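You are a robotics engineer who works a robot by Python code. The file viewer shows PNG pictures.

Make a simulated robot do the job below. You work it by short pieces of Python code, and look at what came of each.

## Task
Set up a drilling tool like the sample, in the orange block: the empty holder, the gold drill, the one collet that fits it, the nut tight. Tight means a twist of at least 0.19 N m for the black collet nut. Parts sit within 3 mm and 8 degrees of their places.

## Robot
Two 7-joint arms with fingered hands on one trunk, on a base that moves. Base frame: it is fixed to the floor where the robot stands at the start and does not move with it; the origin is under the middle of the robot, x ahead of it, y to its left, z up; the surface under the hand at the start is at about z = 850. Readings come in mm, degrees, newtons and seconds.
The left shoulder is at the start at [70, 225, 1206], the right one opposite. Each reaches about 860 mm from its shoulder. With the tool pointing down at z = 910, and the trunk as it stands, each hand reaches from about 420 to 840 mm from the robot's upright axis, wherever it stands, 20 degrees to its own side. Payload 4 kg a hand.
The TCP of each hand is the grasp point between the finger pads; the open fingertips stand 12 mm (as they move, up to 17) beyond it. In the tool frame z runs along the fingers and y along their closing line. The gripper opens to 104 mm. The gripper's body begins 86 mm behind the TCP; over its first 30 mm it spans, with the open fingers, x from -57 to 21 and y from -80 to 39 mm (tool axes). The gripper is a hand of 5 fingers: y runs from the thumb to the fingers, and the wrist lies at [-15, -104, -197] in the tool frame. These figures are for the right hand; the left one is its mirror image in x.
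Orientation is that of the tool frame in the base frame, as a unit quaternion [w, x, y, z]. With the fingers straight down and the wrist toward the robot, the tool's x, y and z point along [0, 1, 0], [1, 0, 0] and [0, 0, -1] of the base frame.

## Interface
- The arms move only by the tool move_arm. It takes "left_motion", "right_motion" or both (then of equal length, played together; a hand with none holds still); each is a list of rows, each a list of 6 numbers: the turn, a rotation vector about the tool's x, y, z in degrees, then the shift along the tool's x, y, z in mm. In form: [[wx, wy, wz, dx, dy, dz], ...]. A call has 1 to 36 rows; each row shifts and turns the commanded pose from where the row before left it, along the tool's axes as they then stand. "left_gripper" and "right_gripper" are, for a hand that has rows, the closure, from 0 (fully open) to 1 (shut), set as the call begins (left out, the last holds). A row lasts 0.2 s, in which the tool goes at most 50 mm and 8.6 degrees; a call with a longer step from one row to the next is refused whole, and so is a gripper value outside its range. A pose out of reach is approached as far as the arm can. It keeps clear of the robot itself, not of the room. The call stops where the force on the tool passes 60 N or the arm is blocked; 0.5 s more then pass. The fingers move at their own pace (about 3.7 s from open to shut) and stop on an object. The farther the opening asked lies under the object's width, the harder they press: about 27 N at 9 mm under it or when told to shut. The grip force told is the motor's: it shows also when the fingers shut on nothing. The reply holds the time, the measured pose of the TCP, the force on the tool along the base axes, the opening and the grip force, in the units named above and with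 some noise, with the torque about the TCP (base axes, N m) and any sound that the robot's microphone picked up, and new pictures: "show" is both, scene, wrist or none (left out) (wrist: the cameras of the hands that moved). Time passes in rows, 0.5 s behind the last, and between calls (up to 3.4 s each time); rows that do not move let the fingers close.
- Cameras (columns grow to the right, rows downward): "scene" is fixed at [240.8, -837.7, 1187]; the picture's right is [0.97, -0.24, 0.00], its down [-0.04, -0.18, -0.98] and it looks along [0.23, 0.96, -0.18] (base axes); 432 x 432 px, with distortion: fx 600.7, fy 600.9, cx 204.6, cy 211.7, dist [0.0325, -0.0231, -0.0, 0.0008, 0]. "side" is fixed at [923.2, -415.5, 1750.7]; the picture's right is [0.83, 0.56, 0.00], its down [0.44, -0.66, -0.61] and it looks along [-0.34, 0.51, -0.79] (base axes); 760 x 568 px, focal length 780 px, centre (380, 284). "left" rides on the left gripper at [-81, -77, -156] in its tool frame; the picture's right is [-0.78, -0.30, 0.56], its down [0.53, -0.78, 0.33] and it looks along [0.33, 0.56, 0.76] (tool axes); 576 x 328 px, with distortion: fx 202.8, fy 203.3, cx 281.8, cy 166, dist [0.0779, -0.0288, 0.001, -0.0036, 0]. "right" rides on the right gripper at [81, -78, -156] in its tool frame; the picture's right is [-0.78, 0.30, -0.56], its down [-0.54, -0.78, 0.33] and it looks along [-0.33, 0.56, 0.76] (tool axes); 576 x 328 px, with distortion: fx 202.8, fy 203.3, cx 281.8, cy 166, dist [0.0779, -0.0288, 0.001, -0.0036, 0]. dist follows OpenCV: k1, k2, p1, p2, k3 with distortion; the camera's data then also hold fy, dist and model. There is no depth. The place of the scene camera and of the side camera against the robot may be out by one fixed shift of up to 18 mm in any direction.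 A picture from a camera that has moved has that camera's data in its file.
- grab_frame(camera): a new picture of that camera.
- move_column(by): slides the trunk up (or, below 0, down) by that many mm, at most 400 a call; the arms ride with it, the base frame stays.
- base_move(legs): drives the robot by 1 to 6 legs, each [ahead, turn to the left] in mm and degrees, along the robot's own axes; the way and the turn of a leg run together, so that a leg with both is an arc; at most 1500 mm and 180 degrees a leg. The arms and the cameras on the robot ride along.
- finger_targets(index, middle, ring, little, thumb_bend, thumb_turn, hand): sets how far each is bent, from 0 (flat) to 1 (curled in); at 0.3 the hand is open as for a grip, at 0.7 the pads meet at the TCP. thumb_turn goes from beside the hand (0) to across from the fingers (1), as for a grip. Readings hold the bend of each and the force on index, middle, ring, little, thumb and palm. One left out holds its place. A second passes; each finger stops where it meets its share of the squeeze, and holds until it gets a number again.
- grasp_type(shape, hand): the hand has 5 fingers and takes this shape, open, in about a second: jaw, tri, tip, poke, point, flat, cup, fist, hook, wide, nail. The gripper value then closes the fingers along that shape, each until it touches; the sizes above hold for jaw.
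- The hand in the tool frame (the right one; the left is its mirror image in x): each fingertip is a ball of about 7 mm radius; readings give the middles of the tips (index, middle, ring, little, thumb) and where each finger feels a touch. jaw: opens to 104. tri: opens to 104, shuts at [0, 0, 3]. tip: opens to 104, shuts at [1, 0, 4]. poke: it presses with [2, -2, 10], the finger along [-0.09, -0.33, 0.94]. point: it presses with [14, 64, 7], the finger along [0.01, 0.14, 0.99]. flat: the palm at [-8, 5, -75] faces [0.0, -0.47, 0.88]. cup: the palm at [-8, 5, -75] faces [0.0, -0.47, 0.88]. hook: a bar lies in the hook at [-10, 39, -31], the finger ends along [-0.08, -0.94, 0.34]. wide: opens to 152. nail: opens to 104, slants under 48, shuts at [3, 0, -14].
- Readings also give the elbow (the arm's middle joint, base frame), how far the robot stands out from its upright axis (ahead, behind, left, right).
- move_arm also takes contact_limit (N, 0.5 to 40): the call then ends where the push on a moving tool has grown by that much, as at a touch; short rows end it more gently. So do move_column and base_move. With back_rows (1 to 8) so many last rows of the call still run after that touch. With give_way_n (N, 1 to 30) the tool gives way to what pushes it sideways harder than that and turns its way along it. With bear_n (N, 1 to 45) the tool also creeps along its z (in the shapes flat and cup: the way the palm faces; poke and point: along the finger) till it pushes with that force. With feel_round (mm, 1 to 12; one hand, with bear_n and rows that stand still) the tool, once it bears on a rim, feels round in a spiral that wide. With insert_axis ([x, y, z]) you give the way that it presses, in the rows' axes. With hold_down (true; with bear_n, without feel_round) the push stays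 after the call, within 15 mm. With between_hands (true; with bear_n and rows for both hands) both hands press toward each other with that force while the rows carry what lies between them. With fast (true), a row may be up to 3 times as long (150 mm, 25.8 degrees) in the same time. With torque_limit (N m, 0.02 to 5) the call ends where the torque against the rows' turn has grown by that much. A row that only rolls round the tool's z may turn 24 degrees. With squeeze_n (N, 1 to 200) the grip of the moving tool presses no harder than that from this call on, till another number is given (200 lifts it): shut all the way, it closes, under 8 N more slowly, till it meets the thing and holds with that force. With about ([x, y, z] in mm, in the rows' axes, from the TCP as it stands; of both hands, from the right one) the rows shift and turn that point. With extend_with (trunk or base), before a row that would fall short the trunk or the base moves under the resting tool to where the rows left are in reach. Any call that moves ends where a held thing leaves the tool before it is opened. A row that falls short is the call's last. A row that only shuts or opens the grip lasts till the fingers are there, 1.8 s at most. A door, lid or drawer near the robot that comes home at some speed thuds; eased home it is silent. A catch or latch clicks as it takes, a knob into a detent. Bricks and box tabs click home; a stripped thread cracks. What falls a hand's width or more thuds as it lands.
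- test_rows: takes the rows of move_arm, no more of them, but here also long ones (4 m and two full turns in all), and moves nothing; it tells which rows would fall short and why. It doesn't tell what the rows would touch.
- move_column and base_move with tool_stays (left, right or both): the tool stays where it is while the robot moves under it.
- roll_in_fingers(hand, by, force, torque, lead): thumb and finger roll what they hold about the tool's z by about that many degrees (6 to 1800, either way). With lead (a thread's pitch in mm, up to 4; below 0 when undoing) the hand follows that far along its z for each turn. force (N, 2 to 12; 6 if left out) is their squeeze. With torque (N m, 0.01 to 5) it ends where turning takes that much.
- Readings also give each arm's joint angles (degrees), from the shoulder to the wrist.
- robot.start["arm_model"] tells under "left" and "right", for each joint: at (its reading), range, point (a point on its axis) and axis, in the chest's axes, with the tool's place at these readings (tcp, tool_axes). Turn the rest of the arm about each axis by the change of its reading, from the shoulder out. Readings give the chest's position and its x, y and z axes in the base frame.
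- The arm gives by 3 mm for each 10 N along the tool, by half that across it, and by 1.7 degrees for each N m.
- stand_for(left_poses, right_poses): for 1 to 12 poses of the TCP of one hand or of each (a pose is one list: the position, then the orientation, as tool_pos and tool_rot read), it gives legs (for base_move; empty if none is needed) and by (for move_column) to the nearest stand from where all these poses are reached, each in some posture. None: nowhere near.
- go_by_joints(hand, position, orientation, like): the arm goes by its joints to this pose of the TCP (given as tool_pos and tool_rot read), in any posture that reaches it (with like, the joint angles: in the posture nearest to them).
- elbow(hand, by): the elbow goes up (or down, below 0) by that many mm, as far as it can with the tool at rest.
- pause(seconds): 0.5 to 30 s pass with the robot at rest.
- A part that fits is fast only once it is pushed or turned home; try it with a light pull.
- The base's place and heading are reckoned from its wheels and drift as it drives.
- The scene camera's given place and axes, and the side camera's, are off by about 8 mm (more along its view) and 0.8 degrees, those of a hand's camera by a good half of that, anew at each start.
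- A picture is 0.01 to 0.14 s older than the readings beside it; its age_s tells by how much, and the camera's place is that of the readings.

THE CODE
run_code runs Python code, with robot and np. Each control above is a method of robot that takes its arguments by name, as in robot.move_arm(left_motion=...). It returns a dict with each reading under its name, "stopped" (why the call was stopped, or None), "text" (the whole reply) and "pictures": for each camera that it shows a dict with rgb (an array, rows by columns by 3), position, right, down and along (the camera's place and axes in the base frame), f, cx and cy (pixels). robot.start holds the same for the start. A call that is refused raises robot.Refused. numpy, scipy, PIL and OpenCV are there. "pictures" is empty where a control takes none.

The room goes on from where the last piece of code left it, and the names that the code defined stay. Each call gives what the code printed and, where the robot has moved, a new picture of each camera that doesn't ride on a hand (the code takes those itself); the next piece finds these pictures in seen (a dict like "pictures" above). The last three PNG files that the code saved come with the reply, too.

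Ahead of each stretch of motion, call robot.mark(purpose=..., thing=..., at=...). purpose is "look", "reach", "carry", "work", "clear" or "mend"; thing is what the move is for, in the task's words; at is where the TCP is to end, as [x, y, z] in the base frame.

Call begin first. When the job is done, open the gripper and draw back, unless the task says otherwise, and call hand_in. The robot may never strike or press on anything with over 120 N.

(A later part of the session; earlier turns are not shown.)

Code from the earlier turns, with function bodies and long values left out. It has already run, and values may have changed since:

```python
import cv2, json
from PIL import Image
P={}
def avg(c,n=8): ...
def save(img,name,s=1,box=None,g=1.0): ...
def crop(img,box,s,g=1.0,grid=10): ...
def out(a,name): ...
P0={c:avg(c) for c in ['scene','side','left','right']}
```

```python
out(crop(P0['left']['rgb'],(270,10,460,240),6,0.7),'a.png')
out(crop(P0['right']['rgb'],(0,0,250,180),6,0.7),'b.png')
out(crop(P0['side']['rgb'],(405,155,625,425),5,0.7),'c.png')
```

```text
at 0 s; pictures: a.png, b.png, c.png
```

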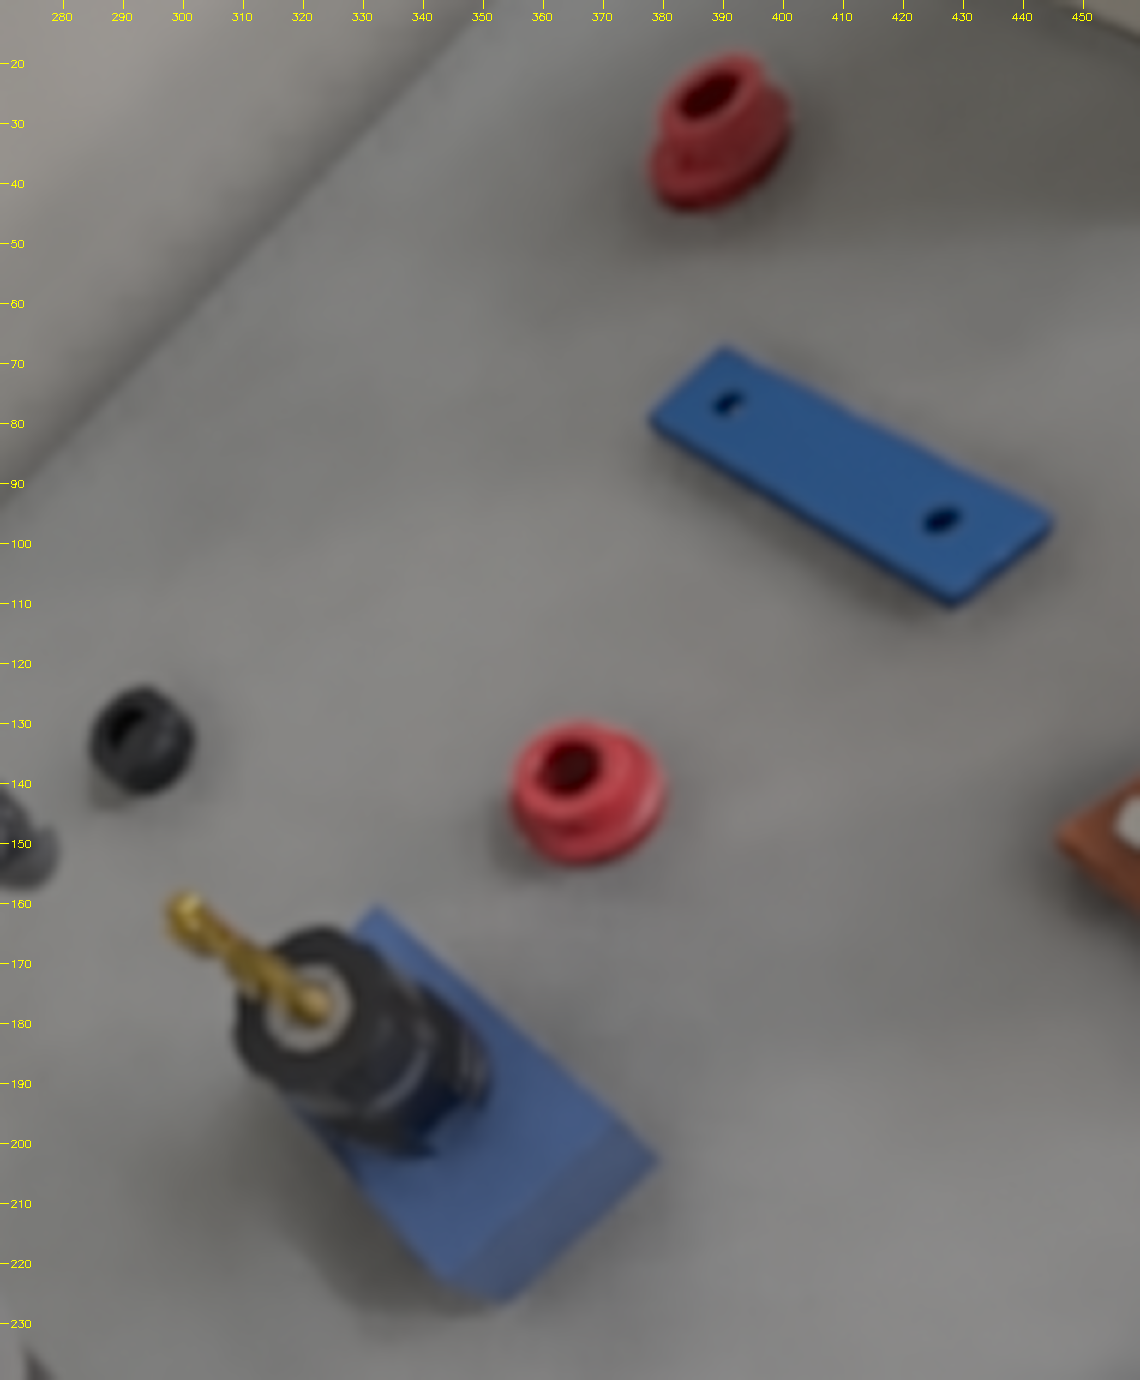

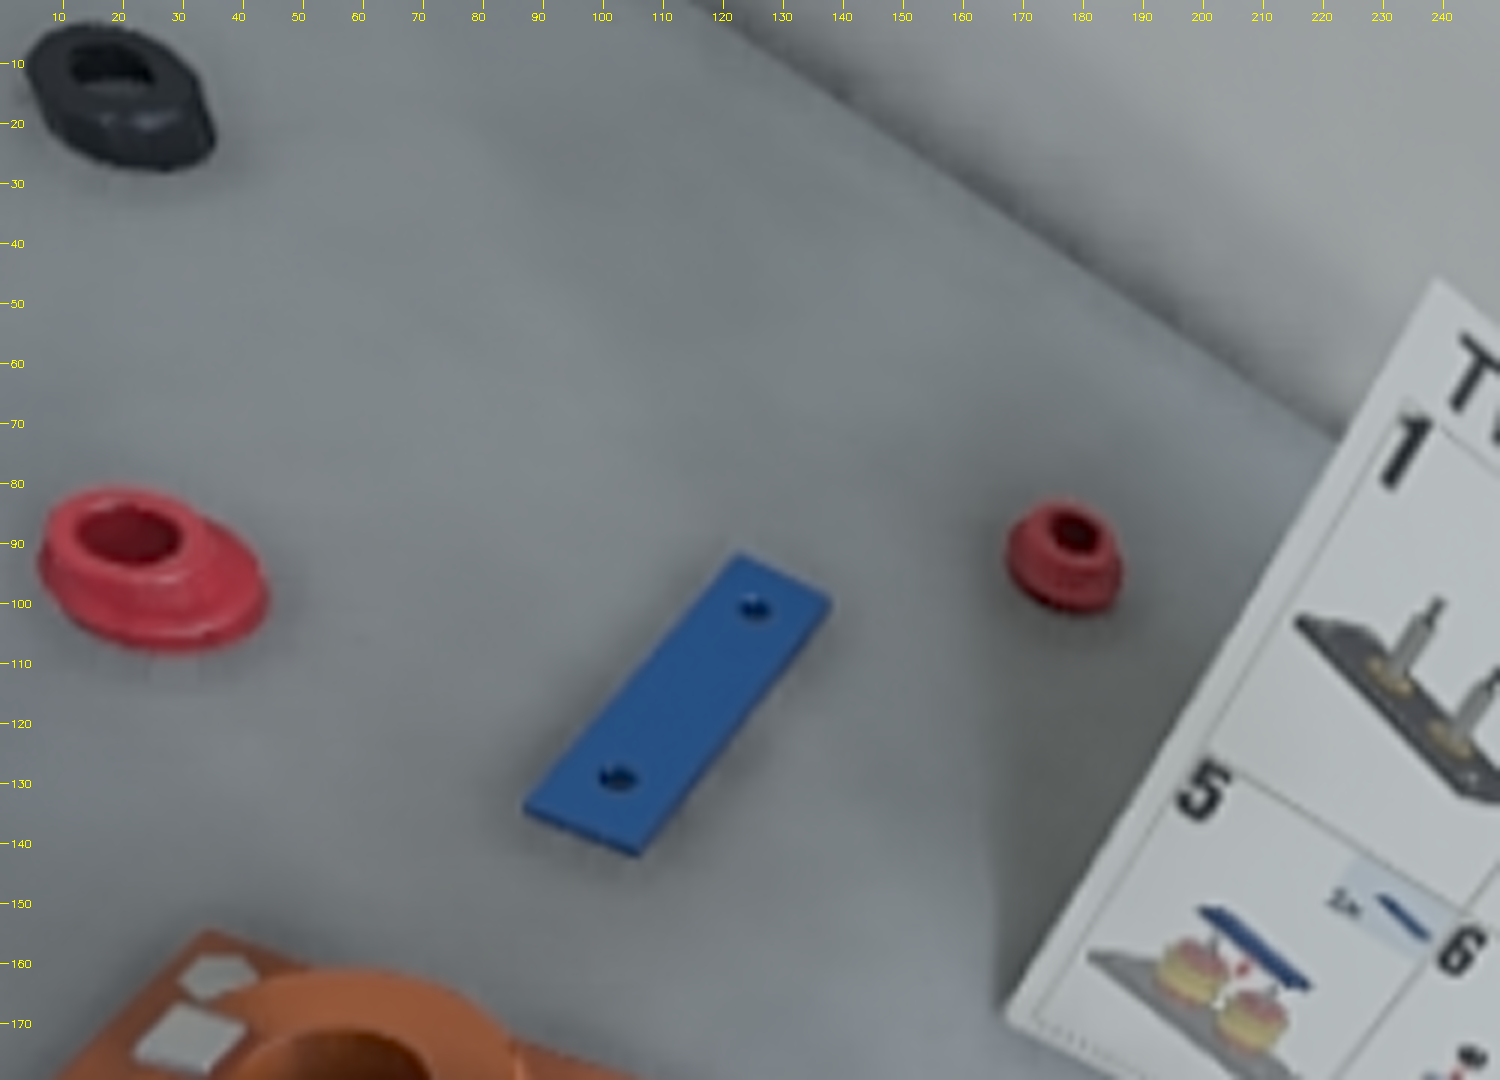

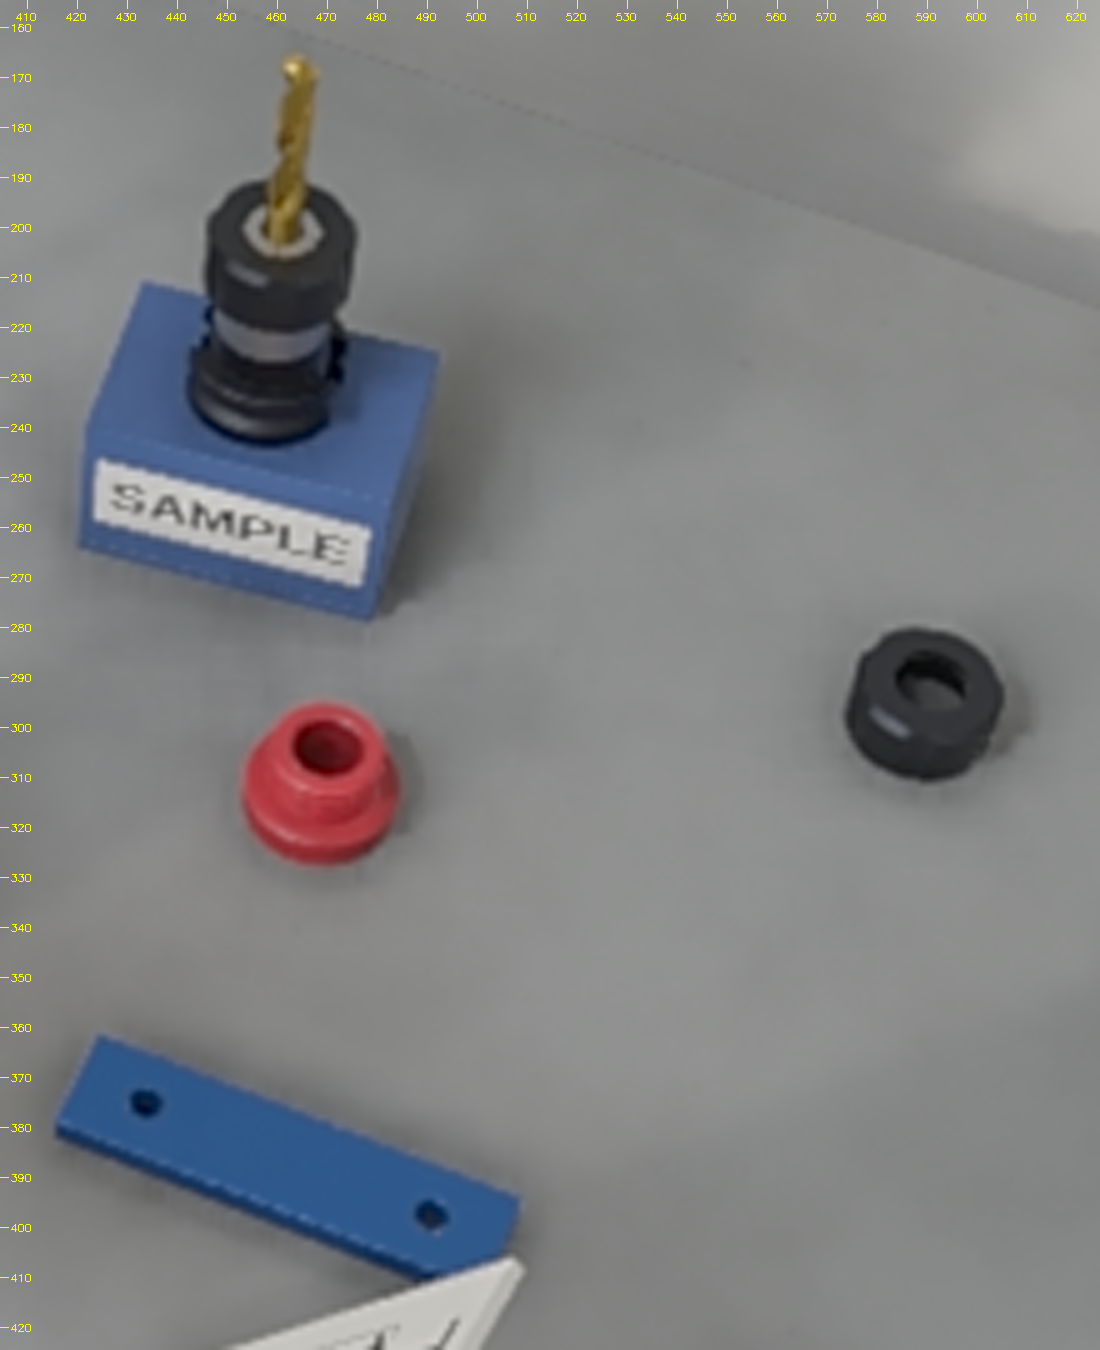

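```python
from scipy.spatial.transform import Rotation as Rot
from scipy.optimize import least_squares
def camRT(p,corr=None):
    R=np.array([p['right'],p['down'],p['along']]).T
    U,_,Vt=np.linalg.svd(R); R=U@Vt
    t=np.array(p['position'],float)
    if corr is not None:
        t=t+R@corr[3:6]; R=R@Rot.from_rotvec(np.radians(corr[:3])).as_matrix()
    return R,t
def KD(p):
    K=np.array([[p['f'],0,p['cx']],[0,p.get('fy',p['f']),p['cy']],[0,0,1.]])
    return K,np.array(p.get('dist',np.zeros(5)),float)
CORR={c:np.zeros(6) for c in ['scene','side','left','right']}
def proj(p,X,corr=None):
    if corr is None: corr=CORR[p['cam']]
    R,t=camRT(p,corr); K,D=KD(p)
    if 'vc' in p and p['vc'] is not None:
        t=t+R@p['vc'][3:6]; R=R@Rot.from_rotvec(np.radians(p['vc'][:3])).as_matrix()
    Y=(np.atleast_2d(X)-t)@R
    x=Y[:,0]/Y[:,2];y=Y[:,1]/Y[:,2];r2=x*x+y*y
    k=1+D[0]*r2+D[1]*r2*r2
    xd=x*k+2*D[2]*x*y+D[3]*(r2+2*x*x); yd=y*k+D[2]*(r2+2*y*y)+2*D[3]*x*y
    o=np.c_[K[0,0]*xd+K[0,2],K[1,1]*yd+K[1,2]]
    return o if np.ndim(X)>1 else o[0]
def ray(p,uv):
    R,t=camRT(p,CORR[p['cam']]);K,D=KD(p)
    if 'vc' in p and p['vc'] is not None:
        t=t+R@p['vc'][3:6]; R=R@Rot.from_rotvec(np.radians(p['vc'][:3])).as_matrix()
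    n=cv2.undistortPointsIter(np.array([[uv]],float),K,D,None,None,(3,100,1e-9))[0,0]
    d=R@np.array([n[0],n[1],1]); return t,d/np.linalg.norm(d)
def onz(p,uv,z):
    t,d=ray(p,uv); return t+d*(z-t[2])/d[2]
def tri(obs):
    A=np.zeros((3,3));b=np.zeros(3)
    for p,uv in obs:
        t,d=ray(p,uv);M=np.eye(3)-np.outer(d,d);A+=M;b+=M@t
    return np.linalg.solve(A,b)
for c in P0: P0[c]['cam']=c
V={c+'0':P0[c] for c in P0}
OBS=[]
def add(v,box,s,d):
    for k,(X,Y) in d.items(): OBS.append((v,k,np.array([box[0]+X/s-0.5,box[1]+Y/s-0.5])))
add('scene0',(150,170),5,dict(dtip=(185,383),c1=(235,601),c2=(290,648),c3=(349,695),kp=(591,514),km=(661,553),bmp=(475,678),bmm=(620,788),bpm=(777,765),h1=(931,678),h2=(1125,650),red1=(764,535),nut=(935,453),stip=(525,92),hold=(1043,752),hbA=(883,942),hbB=(905,1052),hbC=(1193,1075),rmp=(91,618),rmm=(297,815),rpm=(464,793)))
add('side0',(235,190),6,dict(dtip=(523,128),c1=(432,455),c2=(324,608),c3=(209,768),kp=(688,702),km=(583,862),bpp=(860,811),bmm=(425,1066),bpm=(640,1165),rmp=(497,270),rpp=(688,346),rpm=(272,956),bh=(637,806)))
add('side0',(125,460),10,dict(hold=(393,262),hbA=(627,124),hbB=(153,410),hbC=(388,838),hbD=(872,535)))
add('side0',(405,155),5,dict(stip=(297,63),red1=(328,747),nut=(931,678),h1=(146,1103),h2=(431,1214),card=(520,1262)))
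add('side0',(0,0),2,dict(red2=(1083,930)))
add('left0',(436,75),6,dict(kp=(496,283),km=(760,100),bpp=(161,431),bmp=(402,599),c1=(704,997),dtip=(522,1184),rpp=(122,1077),rmp=(399,1372),bh=(610,222)))
add('left0',(270,10),6,dict(red2=(708,95),h2=(728,403),h1=(941,519),red1=(569,766),nut=(134,733),stip=(184,912)))
add('right0',(0,140),8,dict(bpp=(291,181),bmp=(62,425),bpm=(888,387),bmm=(719,616),kp=(253,264),km=(586,373),c3=(163,947),rpm=(511,832),rmm=(280,1150),bh=(437,339)))
add('right0',(185,235),12,dict(hold=(619,398),hbD=(503,108),hbA=(222,411),hbB=(460,688)))
add('right0',(0,0),6,dict(nut=(111,68),red1=(128,534),red2=(1073,531),h2=(754,608),h1=(617,778),card=(1438,276)))
LEVEL=[['kp','km'],['bmp','bmm','bpm','bpp'],['h1','h2'],['red1','red2'],['c1','c2','c3'],['hbA','hbB','hbC','hbD'],['rmp','rmm','rpm','rpp']]
KNOWN=[]
cams=['scene','side','left','right']
def BA(verbose=True):
    names=sorted(set(k for _,k,_ in OBS))
    X0=np.array([tri([(V[v],uv) for v,k,uv in OBS if k==n]) for n in names])
    ix={n:i for i,n in enumerate(names)}
    byv={}
    for v,k,uv in OBS: byv.setdefault(v,[]).append((ix[k],uv))
    def f(x):
        C={c:x[6*i:6*i+6] for i,c in enumerate(cams)}
        sh=x[24:27]; X=x[27:].reshape(-1,3); r=[]
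        for v,l in byv.items():
            r.append(((proj(V[v],X[[i for i,_ in l]],C[V[v]['cam']])-np.array([u for _,u in l]))/0.4).ravel())
        for v,Xk,uv,sg in KNOWN: r.append((proj(V[v],Xk,C[V[v]['cam']])-uv)/sg)
        for c in cams:
            if c in('scene','side'):
                R,_=camRT(P0[c]); r.append(C[c][:3]/0.5); r.append((C[c][3:]-R.T@sh)/np.array([5,5,8]))
            else: r.append(C[c][:3]/0.3); r.append(C[c][3:]/np.array([2.5,2.5,4]))
        r.append(sh/8)
        for L in LEVEL:
            z=X[[ix[n] for n in L if n in ix],2]; r.append((z-z.mean())/0.3)
        return np.concatenate(r)
    x0=np.r_[np.concatenate([CORR[c] for c in cams]),np.zeros(3),X0.ravel()]
    s=least_squares(f,x0,loss='soft_l1',f_scale=2)
    for i,c in enumerate(cams): CORR[c]=s.x[6*i:6*i+6]
    X=s.x[27:].reshape(-1,3); cov=np.linalg.inv(s.jac.T@s.jac); sd=np.sqrt(np.diag(cov))[27:].reshape(-1,3)
    PT={n:X[ix[n]] for n in names}
    if verbose:
        print('cost',s.cost,'shift',s.x[24:27])
        for c in cams: print(c,CORR[c].round(2))
        for n in names: print(n,PT[n].round(1),sd[ix[n]].round(1),[(v,(proj(V[v],PT[n])-uv).round(1).tolist()) for v,k,uv in OBS if k==n and np.abs(proj(V[v],PT[n])-uv).max()>0.6])
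    return PT
np.set_printoptions(suppress=True,linewidth=160)
PT=BA()
```

```text
cost 40.94155457282635 shift [-0.91877739  2.36597172  4.04756549]
scene [ 0.48  0.11 -0.55 -2.65 -7.47  2.52]
side [-0.47 -0.07 -0.1   0.84 -3.15  0.01]
left [ 0.25 -0.06  0.39  0.13 -0.61 12.65]
right [ 0.24 -0.7  -0.41  0.84  1.33 -6.2 ]
bh [563.6  28.3 921.7] [3.1 2.1 4.8] []
bmm [543.5 -26.4 869.7] [3.1 2.2 5. ] []
bmp [531.2  76.4 869.7] [3.1 2.3 5. ] []
bpm [596.7 -19.8 869.8] [3.2 2.2 5. ] []
bpp [584.5  83.  869.9] [3.2 2.3 5. ] []
c1 [454.   97.  894.4] [2.9 2.3 4.9] []
c2 [460.3  47.  894.3] [2.9 2.3 4.9] []
c3 [466.4  -2.2 894.5] [2.9 2.2 4.9] []
card [ 828.7  -64.6 1117.7] [4.  2.3 3.9] []
dtip [446.4 147.4 957.1] [2.9 2.4 4.6] []
h1 [687.5  61.4 864. ] [3.6 2.3 5.1] []
h2 [766.   74.2 864.2] [3.9 2.4 5.1] []
hbA [ 532.3 -230.5  908.8] [3.  2.7 4.8] []
hbB [ 511.5 -285.3  909. ] [3.  3.  4.8] []
hbC [ 566.9 -306.1  908.8] [3.2 3.1 4.8] []
hbD [ 587.7 -251.1  908.8] [3.2 2.8 4.8] []
hold [ 549.3 -268.3  966.9] [3.  2.8 4.5] []
km [566.6   5.2 931.2] [3.  2.1 4.7] []
kp [560.9  51.3 931.3] [3.  2.2 4.7] []
nut [800.8 293.9 876. ] [4.3 3.3 5.2] [('left0', [-0.7, -0.5])]
red1 [674.5 175.6 881.9] [3.6 2.6 5. ] []
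red2 [862.8  19.1 881.8] [4.4 2.5 5. ] []
rmm [442.8 -31.9 870.1] [2.9 2.2 5. ] []
rmp [417.7 167.  869.9] [3.  2.6 5.1] []
rpm [497.3 -23.8 870. ] [3.  2.2 5. ] [('scene0', [0.8, -0.0]), ('side0', [-0.6, 0.5]), ('right0', [-1.3, -0.3])]
rpp [472.3 174.  869.9] [3.  2.6 5.1] []
stip [ 602.9  254.  1039.3] [3.3 2.7 4.2] []
at 0 s; pictures: none, as the robot has not moved
```

```python
def Rq(q): return Rot.from_quat([q[1],q[2],q[3],q[0]]).as_matrix()
def tips(r,h): return np.array(r[h+'_tool_pos'])+np.array(r[h+'_fingertips'])@Rq(r[h+'_tool_rot']).T
def draw(a,box,s,uv,col=(0,255,0),rad=2,line=False,closed=True):
    q=(np.atleast_2d(uv)-np.array(box[:2])+0.5)*s
    if line: cv2.polylines(a,[np.round(q*16).astype(np.int32)],closed,col,1,cv2.LINE_AA,4)
    else:
        rad=np.broadcast_to(rad,len(q))
        for u,r_ in zip(q,rad): cv2.circle(a,(int(u[0]*16),int(u[1]*16)),int(r_*16),col,1,cv2.LINE_AA,4)
def tipview(p,r,h,box,s,g=0.7):
    a=crop(p['rgb'],box,s,g); T=tips(r,h)
    d=(T-p['position'])@p['along']
    draw(a,box,s,proj(p,T),(0,255,0),7*p['f']/d*s)
    draw(a,box,s,proj(p,T,np.zeros(6)),(255,0,0),2)
    return a
def hcat(*L):
    H=max(a.shape[0] for a in L); return np.hstack([np.pad(a,((0,H-a.shape[0]),(0,4),(0,0))) for a in L])
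def vcat(*L):
    W=max(a.shape[1] for a in L); return np.vstack([np.pad(a,((0,4),(0,W-a.shape[1]),(0,0))) for a in L])
S=robot.start
out(vcat(tipview(P0['scene'],S,'right',(300,70,432,135),8),tipview(P0['scene'],S,'left',(170,130,290,185),8)),'a.png')
out(vcat(tipview(P0['side'],S,'right',(170,350,290,425),8),tipview(P0['side'],S,'left',(375,75,505,155),8)),'b.png')
out(hcat(tipview(P0['left'],S,'left',(210,120,340,310),5),tipview(P0['right'],S,'right',(235,120,365,310),5)),'c.png')
for h in ['left','right']:
    R=Rq(S[h+'_tool_rot']); print(R.T@(P0[h]['position']-S[h+'_tool_pos']), R.T@camRT(P0[h])[0])
```

```text
[ -82.68754986  -79.61695233 -154.5       ] [[-0.77561127  0.535785    0.33370885]
 [-0.29658562 -0.77602551  0.556616  ]
 [ 0.55719309  0.33274439  0.76080026]]
[  82.11073076  -78.28402068 -156.4       ] [[-0.77693975 -0.53321321 -0.33473616]
 [ 0.29529366 -0.77821038  0.55424747]
 [-0.55602722  0.33177142  0.76207706]]
at 0 s; pictures: a.png, b.png, c.png
```

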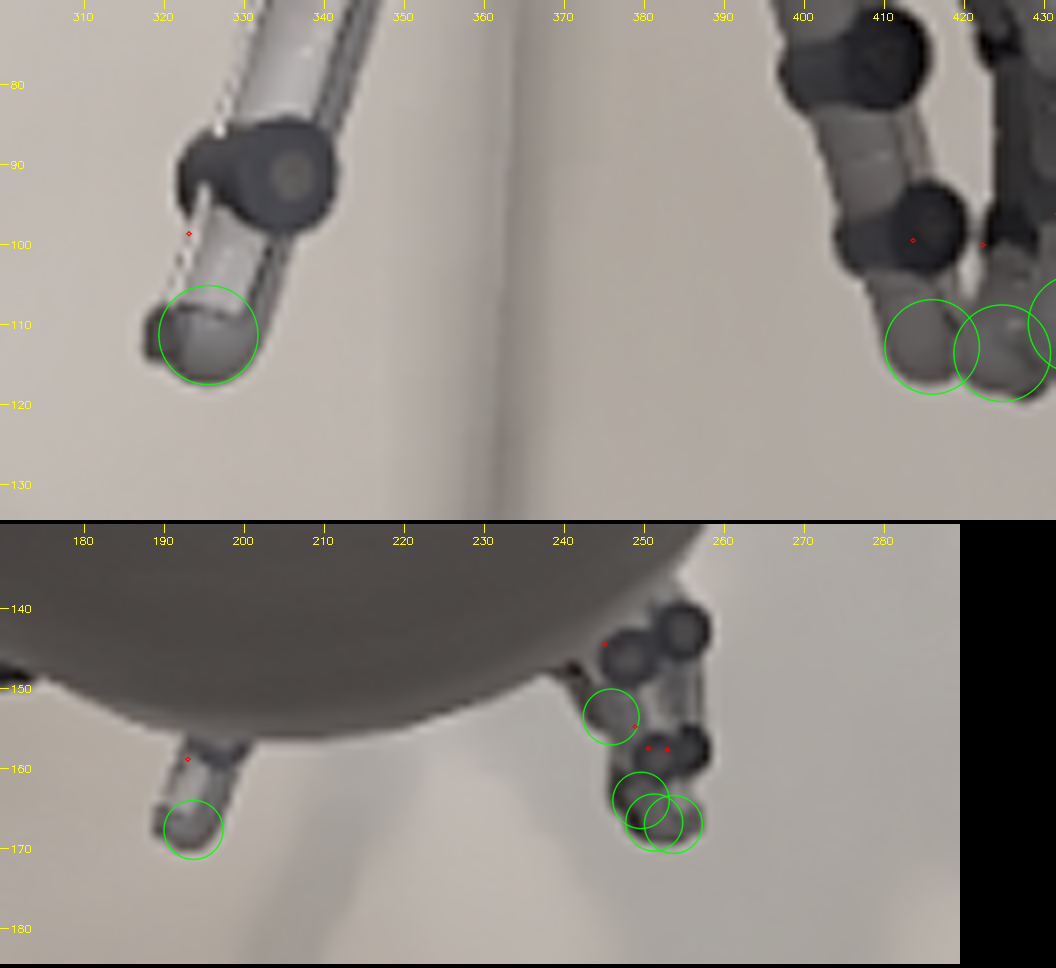

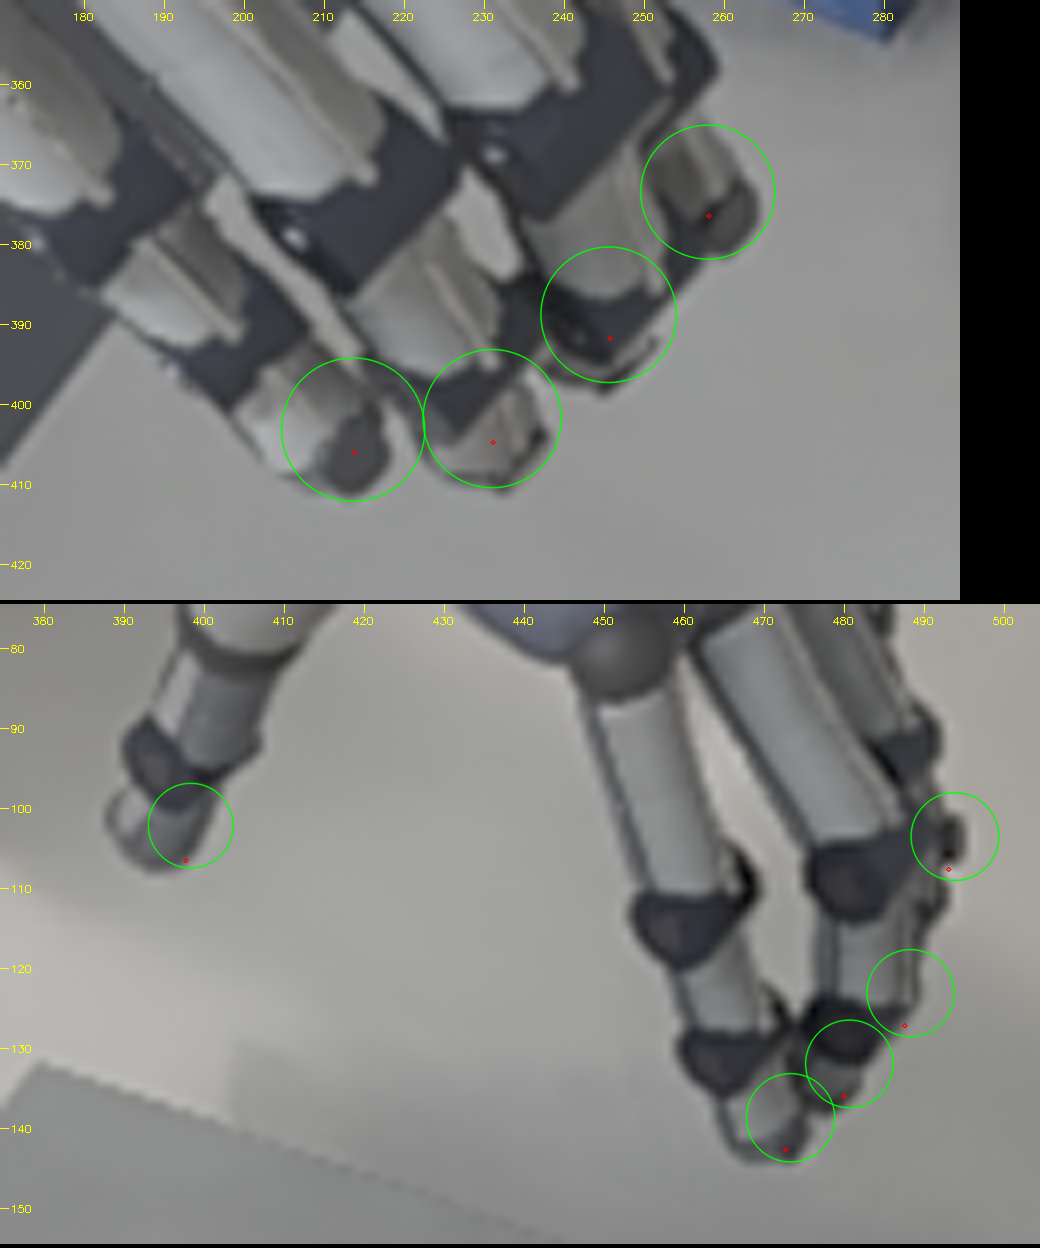

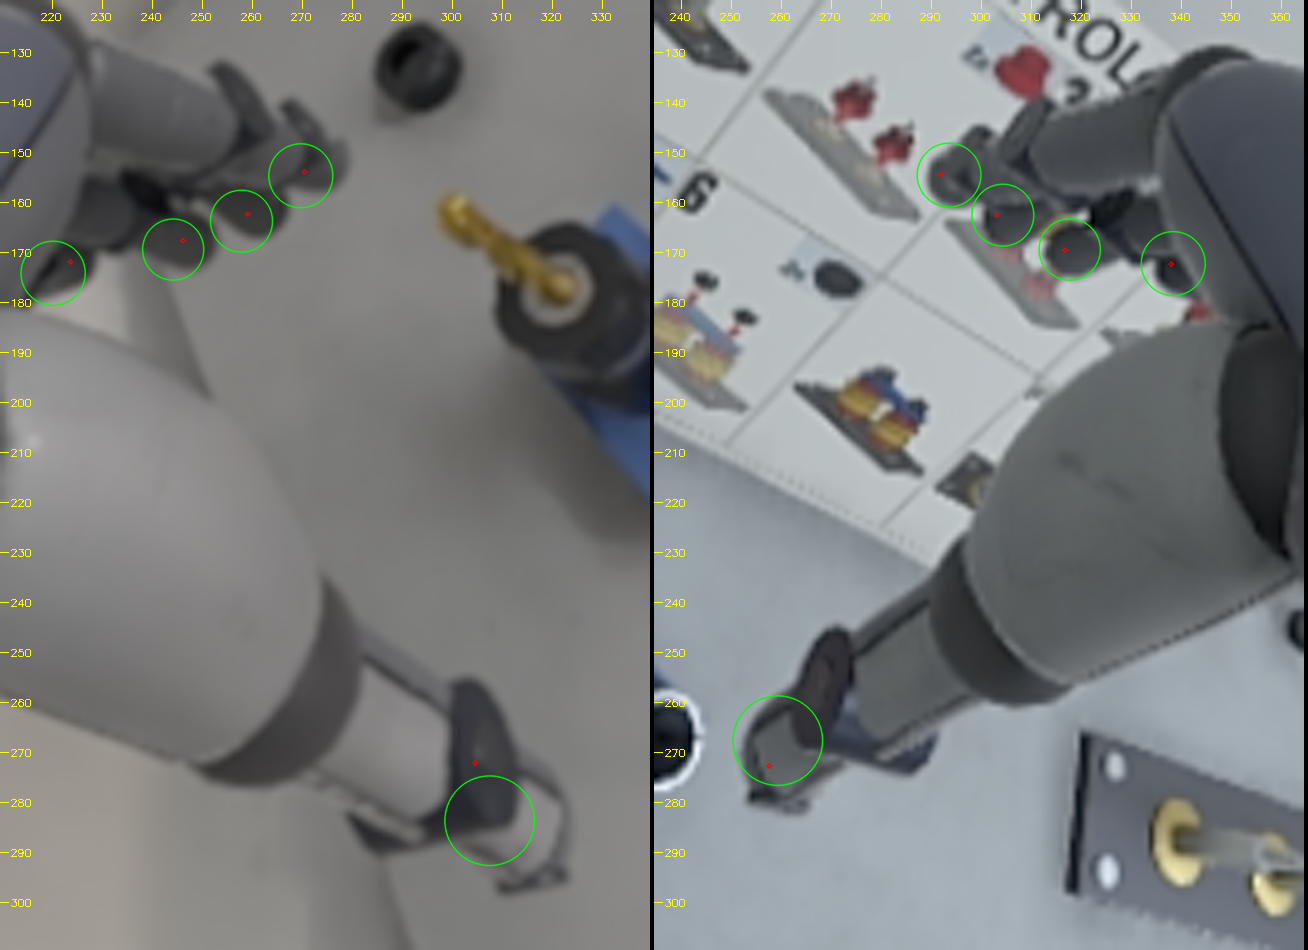

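```python
for i in range(3):
    g=robot.grab_frame(camera='right'); print(g.keys(), g['pictures']['right']['position'])
print(g['text'])
def kn(v,box,s,X,XY,sg): KNOWN.append((v,np.array(X),np.array([box[0]+XY[0]/s-.5,box[1]+XY[1]/s-.5]),sg))
TR=tips(S,'right');TL=tips(S,'left')
KNOWN.clear()
kn('scene0',(300,70),8,TR[4],(206,336),1.2);kn('scene0',(300,70),8,TR[2],(930,338),1.2)
kn('scene0',(170,130),8,TL[4],(189,300),0.8);kn('scene0',(170,130),8,TL[3],(612,192),0.8)
kn('side0',(375,75),8,TL[4],(160,222),1.2);kn('side0',(375,75),8,TL[0],(765,514),1.2)
for i,xy in enumerate([(703,195),(600,322),(485,425)]): kn('side0',(170,350),8,TR[i],xy,2.)
for i,xy in zip([0,1,2,4],[(315,165),(255,212),(185,238),(518,820)]): kn('left0',(210,120),5,TL[i],xy,2.)
for i,xy in zip([0,1,2,4],[(290,175),(347,218),(414,250),(133,750)]): kn('right0',(235,120),5,TR[i],xy,2.)
PT=BA()
for v,X,uv,sg in KNOWN: print(v,(proj(V[v],X)-uv).round(1))
```

```text
dict_keys(['stopped', 'text', 'taken', 'pictures']) [ 513.7 -116.3 1346.8]
dict_keys(['stopped', 'text', 'taken', 'pictures']) [ 513.7 -116.3 1346.8]
dict_keys(['stopped', 'text', 'taken', 'pictures']) [ 513.7 -116.3 1346.8]
taken
cost 71.2962719783763 shift [-1.30709171  1.15661022  6.34920517]
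scene [ 0.41  0.21 -0.57 -4.26 -7.75 -3.45]
side [-0.61  0.05 -0.06  1.91 -5.17 -6.61]
left [ 0.33 -0.07  0.4  -2.88  0.69 14.33]
right [ 0.26 -0.57 -0.34  0.59  0.07 -7.57]
bh [565.3  30.4 919.2] [0.8 0.8 1.2] []
bmm [545.  -24.8 866.8] [0.9 0.9 1.2] []
bmp [532.8  78.9 866.8] [0.9 0.9 1.2] []
bpm [598.8 -18.2 866.8] [1.  0.9 1.2] []
bpp [586.6  85.4 867. ] [0.9 0.9 1.3] []
c1 [455.   99.8 891.6] [0.9 0.9 1.2] []
c2 [461.2  49.4 891.6] [0.9 1.  1.2] []
c3 [467.2  -0.3 891.7] [0.9 0.9 1.2] []
card [ 832.2  -63.6 1117.6] [1.  0.9 1.2] []
dtip [447.3 150.6 954.8] [0.8 0.9 1.1] []
h1 [690.5  63.6 861.1] [1.  0.9 1.3] []
h2 [769.7  76.4 861.2] [1.1 1.  1.4] []
hbA [ 533.3 -230.7  906.6] [1.  1.1 1.2] []
hbB [ 512.3 -286.   906.9] [1.1 1.2 1.2] []
hbC [ 568.1 -307.1  906.6] [1.1 1.2 1.2] []
hbD [ 589.1 -251.6  906.6] [1.1 1.1 1.2] []
hold [ 550.3 -268.8  965.3] [1.  1.1 1.1] []
km [568.3   7.1 928.9] [0.8 0.8 1.1] []
kp [562.6  53.6 929. ] [0.8 0.8 1.1] []
nut [805.3 298.1 873. ] [1.3 1.5 1.7] [('left0', [-0.7, -0.5])]
red1 [677.5 178.8 879.1] [1.  1.  1.4] []
red2 [867.3  20.8 879.1] [1.3 1.  1.4] []
rmm [443.5 -30.2 867.1] [1.  1.  1.3] []
rmp [418.5 170.4 866.8] [1.  1.  1.3] []
rpm [498.4 -22.  866.9] [1.  1.  1.3] [('scene0', [0.9, 0.1]), ('side0', [-0.6, 0.5]), ('right0', [-1.4, -0.3])]
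rpp [473.5 177.4 866.9] [0.9 1.  1.3] []
stip [ 605.1  258.1 1037.8] [0.8 1.  1. ] []
scene0 [-0.5  0.3]
scene0 [16.7 -1.3]
scene0 [0.4 0.3]
scene0 [-0.6 -0.3]
side0 [1.2 0.6]
side0 [0.  0.5]
side0 [-1.  -0.7]
side0 [-0.4 -1.4]
side0 [-0.4 -1.4]
left0 [-0.  1.]
left0 [-0.1  0.7]
left0 [0.1 1.3]
left0 [-1.  -0.1]
right0 [0.6 1.2]
right0 [-0.1  0.5]
right0 [-0.2  0.9]
right0 [-1.8 -1. ]
at 0 s; pictures: none, as the robot has not moved
```

```python
KNOWN[1]=(KNOWN[1][0],TR[0],KNOWN[1][2],1.2)
PT=BA()
def px(box,s,X,Y): return np.array([box[0]+X/s-.5,box[1]+Y/s-.5])
def zat(p,xy,uv):
    t,d=ray(p,uv); k=((np.array(xy[:2])-t[:2])@d[:2])/(d[:2]@d[:2]); return (t+k*d)
sc=P0['scene'];sd_=P0['side']
print('table at rack',zat(sc,PT['rmm'],px((150,170),5,297,868)),zat(sc,PT['rpm'],px((150,170),5,464,843)),zat(sc,PT['rmp'],px((150,170),5,91,660)))
print('table at hb',zat(sc,PT['hbB'],px((150,170),5,895,1295)),zat(sd_,PT['hbC'],px((125,460),10,493,1000)))
def circ(c,r,z,n=64):
    a=np.linspace(0,2*np.pi,n,endpoint=False); return np.c_[c[0]+r*np.cos(a),c[1]+r*np.sin(a),np.full(n,z)]
def elev(p,c,r0,z0,z1,s=10,g=0.7):
    # picture resampled on the upright plane through c facing the camera
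    t=camRT(p,CORR[p['cam']])[1]; d=np.array(c[:2])-t[:2]; d/=np.linalg.norm(d); e=np.array([d[1],-d[0]])
    u=np.arange(-r0,r0,1/s); z=np.arange(z1,z0,-1/s); U,Z=np.meshgrid(u,z)
    X=np.c_[c[0]+U.ravel()*e[0],c[1]+U.ravel()*e[1],Z.ravel()]
    m=proj(p,X).reshape(len(z),len(u),2).astype(np.float32)
    a=cv2.remap(p['rgb'].astype(np.float32),m[...,0],m[...,1],cv2.INTER_CUBIC)
    a=(255*(np.clip(a,0,255)/255)**g).astype(np.uint8).copy()
    for k in range(int(np.ceil(z0/5))*5,int(z1),5):
        Y=int((z1-k)*s); cv2.line(a,(0,Y),(8,Y),(255,255,0),1); cv2.putText(a,str(k),(10,Y+4),0,0.35,(255,255,0),1); cv2.line(a,(int(r0*s)-2,Y),(int(r0*s)+2,Y),(0,255,0),1)
    for k in range(-(int(r0)//5)*5,int(r0),5):
        Xp=int((k+r0)*s); cv2.line(a,(Xp,0),(Xp,8),(255,255,0),1); cv2.putText(a,str(k),(Xp-8,20),0,0.35,(255,255,0),1)
    return a
def plan(p,c,r0,z,s=10,g=0.7):
    # picture resampled on the level plane z: up = +x, left = +y
    u=np.arange(-r0,r0,1/s); U,W=np.meshgrid(u,u)
    X=np.c_[c[0]-W.ravel(),c[1]-U.ravel(),np.full(U.size,z)]
    m=proj(p,X).reshape(len(u),len(u),2).astype(np.float32)
    a=cv2.remap(p['rgb'].astype(np.float32),m[...,0],m[...,1],cv2.INTER_CUBIC)
    a=(255*(np.clip(a,0,255)/255)**g).astype(np.uint8).copy()
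    for k in range(-(int(r0)//5)*5,int(r0),5):
        Xp=int((k+r0)*s); cv2.line(a,(Xp,0),(Xp,8),(255,255,0),1); cv2.putText(a,str(-k),(Xp-8,20),0,0.3,(255,255,0),1)
        cv2.line(a,(0,Xp),(8,Xp),(255,255,0),1); cv2.putText(a,str(-k),(10,Xp+4),0,0.3,(255,255,0),1)
    cv2.drawMarker(a,(int(r0*s),int(r0*s)),(0,255,0),0,9)
    return a
out(hcat(elev(sc,PT['hold'],32,895,980),elev(sc,PT['stip'],32,895,1045,8)),'a.png')
out(hcat(elev(sc,PT['dtip'],18,855,960),elev(sc,PT['c3'],18,855,900),elev(sc,PT['nut'],28,845,885)),'b.png')
out(vcat(hcat(*[plan(sd_,PT[k],16,PT[k][2],12) for k in['c1','c2','c3']]),hcat(plan(P0['left'],PT['c1'],16,PT['c1'][2],12),plan(P0['left'],PT['dtip'],16,PT['dtip'][2],12),elev(sd_,PT['dtip'],16,870,915,12))),'c.png')
```

```text
cost 45.51489817011354 shift [-1.91280082  1.85101409  4.72194121]
scene [ 0.47  0.24 -0.55 -4.92 -6.68  0.29]
side [-0.52  0.1  -0.02  0.77 -4.14 -3.82]
left [ 0.35 -0.06  0.47 -2.79  0.89 14.69]
right [ 0.2  -0.68 -0.28  0.17  0.13 -6.89]
bh [564.9  30.9 919.4] [0.8 0.8 1.2] []
bmm [544.5 -24.1 867.2] [0.9 0.9 1.2] []
bmp [532.4  79.4 867.2] [0.9 0.9 1.2] []
bpm [598.1 -17.6 867.2] [0.9 0.9 1.2] []
bpp [586.1  85.9 867.4] [0.9 0.9 1.2] []
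c1 [454.8 100.3 891.9] [0.9 0.9 1.2] []
c2 [461.1  50.  891.9] [0.9 1.  1.2] []
c3 [467.    0.4 892. ] [0.9 0.9 1.2] []
card [ 831.1  -63.5 1117.2] [1.  0.9 1.2] []
dtip [447.2 151.  955. ] [0.8 0.9 1.1] []
h1 [689.7  64.  861.5] [1.  0.9 1.3] []
h2 [768.7  76.7 861.6] [1.1 0.9 1.3] []
hbA [ 532.7 -229.5  906.7] [1.  1.  1.2] []
hbB [ 511.7 -284.6  906.9] [1.1 1.1 1.2] []
hbC [ 567.3 -305.6  906.7] [1.1 1.1 1.2] []
hbD [ 588.4 -250.4  906.7] [1.  1.  1.2] []
hold [ 549.6 -267.6  965.2] [0.9 1.  1.1] []
km [567.8   7.6 929.1] [0.8 0.8 1. ] []
kp [562.2  54.1 929.2] [0.8 0.8 1. ] []
nut [804.4 297.9 873.6] [1.3 1.4 1.6] [('left0', [-0.7, -0.5])]
red1 [676.9 179.  879.5] [0.9 1.  1.3] []
red2 [866.   21.  879.4] [1.3 1.  1.4] []
rmm [443.2 -29.4 867.5] [1.  1.  1.3] []
rmp [418.5 170.8 867.3] [0.9 1.  1.3] []
rpm [498.1 -21.3 867.4] [1.  1.  1.3] [('scene0', [0.8, 0.0]), ('side0', [-0.7, 0.5]), ('right0', [-1.3, -0.3])]
rpp [473.4 177.7 867.4] [0.9 1.  1.3] []
stip [ 604.8  258.  1037.8] [0.7 1.  1. ] []
table at rack [443.59302442 -29.51637675 851.9004971 ] [497.22157561 -21.03362483 851.69813325] [418.91233775 170.74487908 851.24103609]
table at hb [ 512.04703492 -284.74490385  851.74666546] [ 567.30076608 -305.58773538  851.86776968]
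at 0 s; pictures: a.png, b.png, c.png
```

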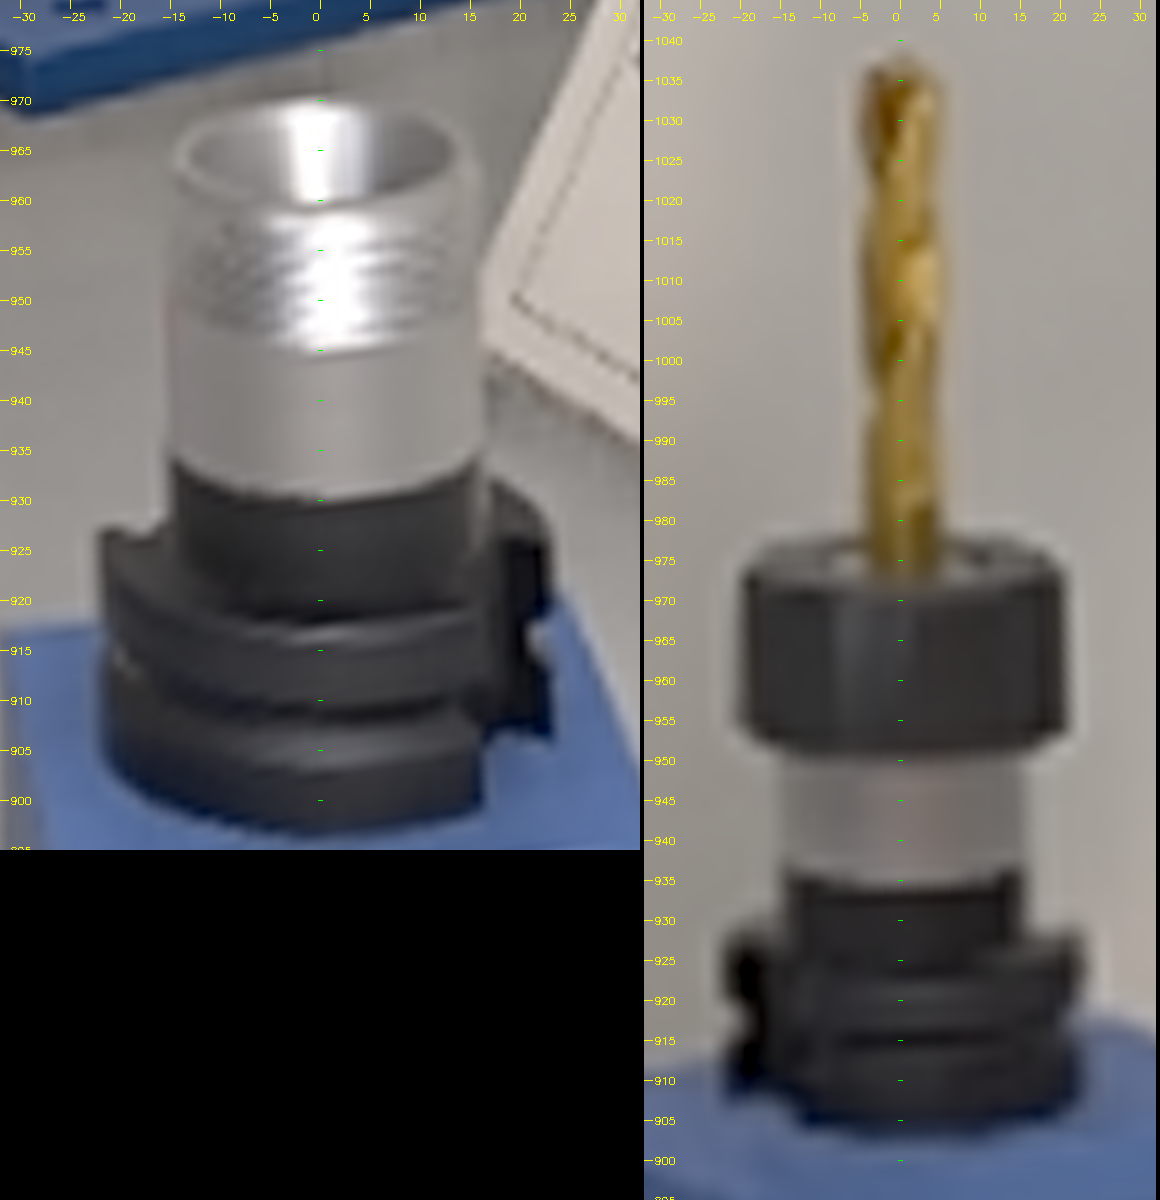

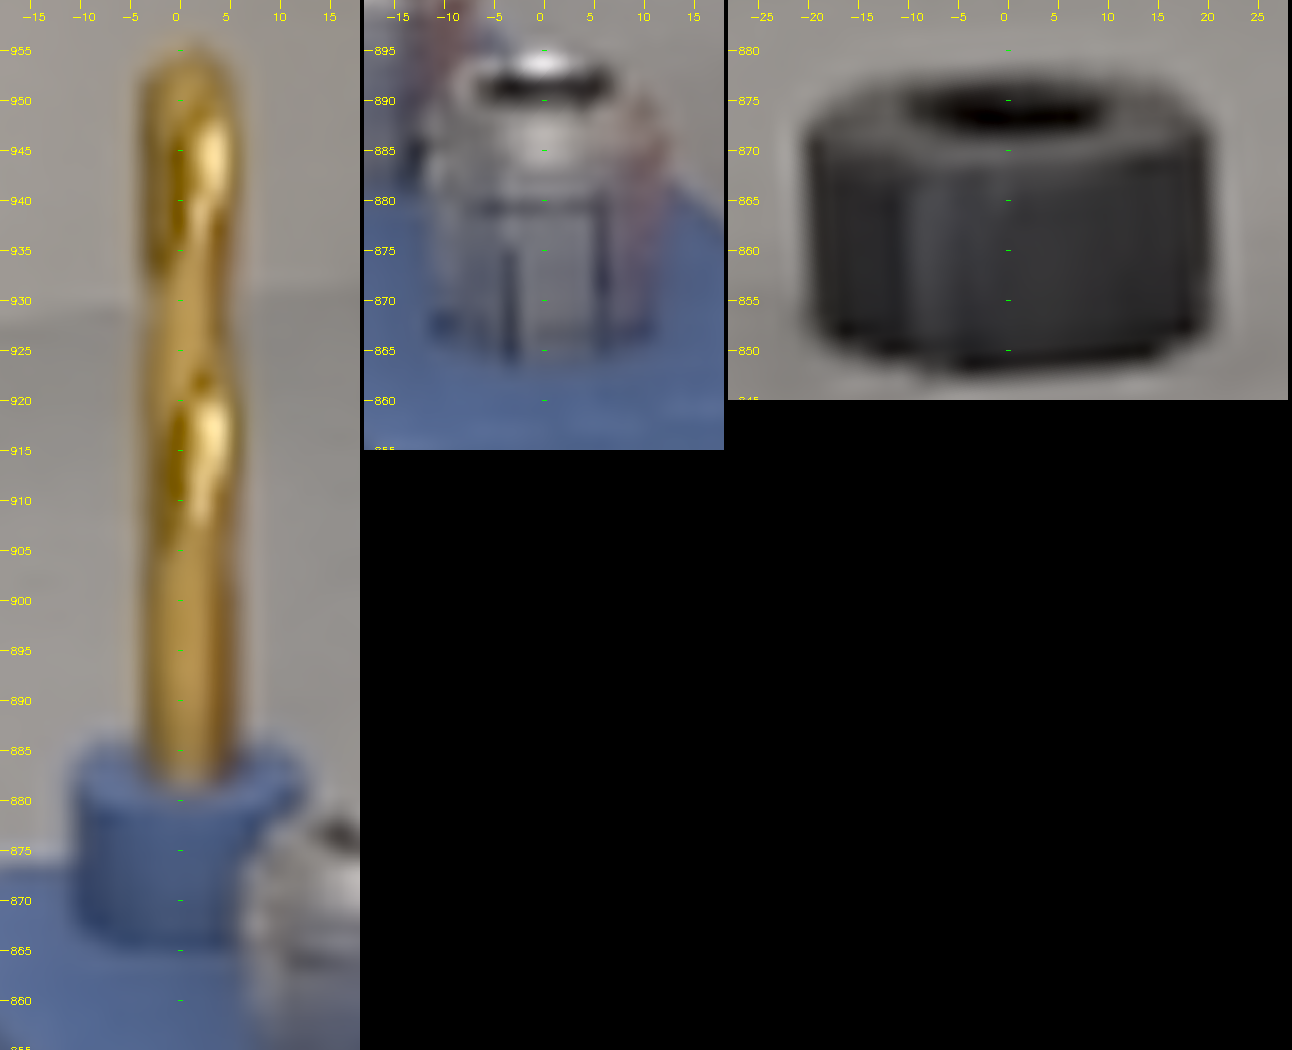

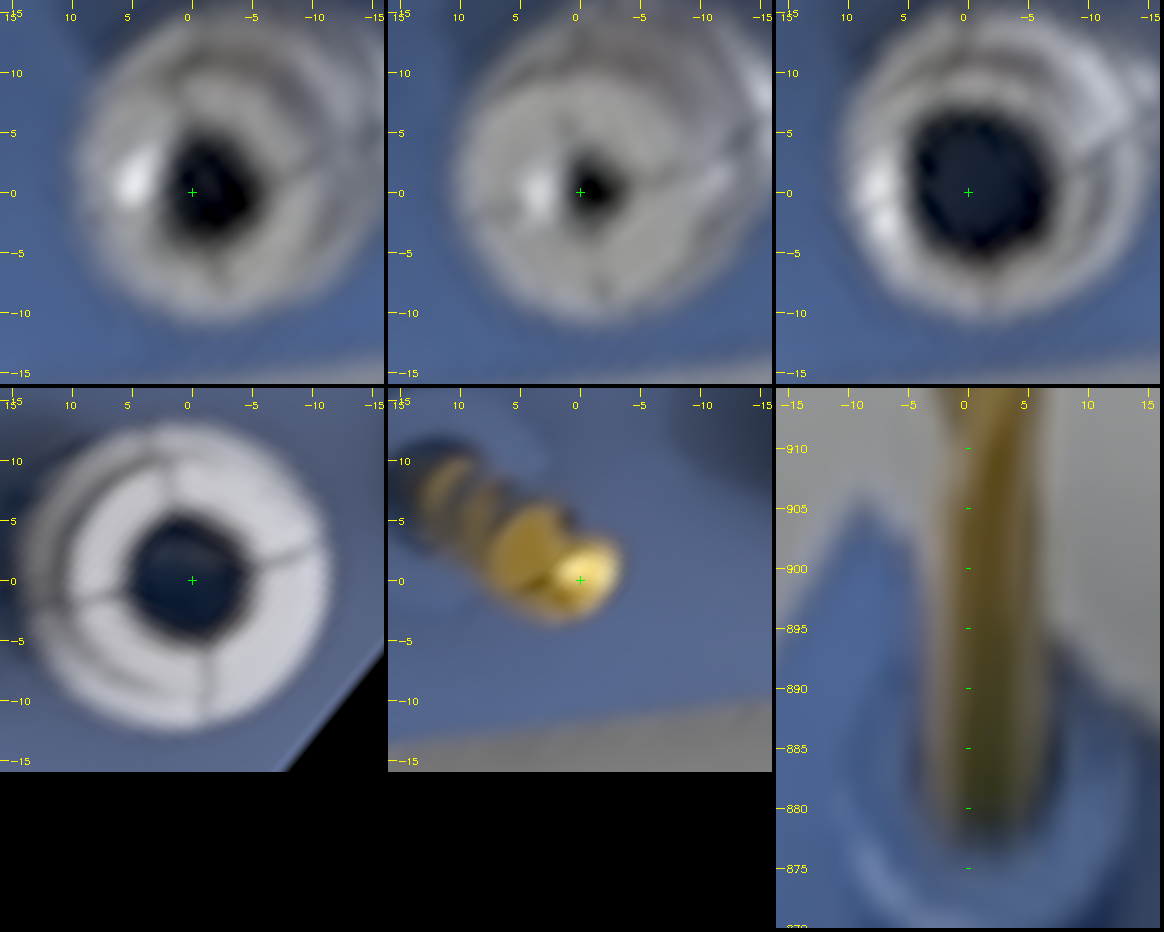

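```python
H=PT['hold']
out(vcat(hcat(plan(sd_,H,32,926,10,0.5),plan(sd_,H,32,907.5,10,0.5)),hcat(plan(P0['right'],H,32,926,10,0.5),plan(sc,H,32,907.5,10,0.5))),'a.png')
B=(PT['kp']+PT['km'])/2
out(vcat(hcat(plan(sd_,B,36,929,9),plan(P0['left'],B,36,929,9)),hcat(plan(P0['right'],B,36,929,9),plan(P0['left'],B,36,919.4,9))),'b.png')
out(hcat(plan(sd_,PT['nut'],28,873.6,9,0.5),plan(P0['right'],PT['nut'],28,873.6,9,0.5),plan(P0['left'],PT['stip'],28,975,9,0.5)),'c.png')
print(B,np.degrees(np.arctan2(*(PT['kp']-PT['km'])[1::-1])),np.degrees(np.arctan2(*(PT['bmp']+PT['bpp']-PT['bmm']-PT['bpm'])[1::-1])))
print('card foot',onz(P0['right'],(167,168),852),onz(P0['right'],(288,232),852))
```

```text
[565.00656286  30.85980566 929.11399641] 96.89066166056809 96.63853428786268
card foot [685.85690187 -67.18524409 852.        ] [ 693.07029028 -417.67900498  852.        ]
at 0 s; pictures: a.png, b.png, c.png
```

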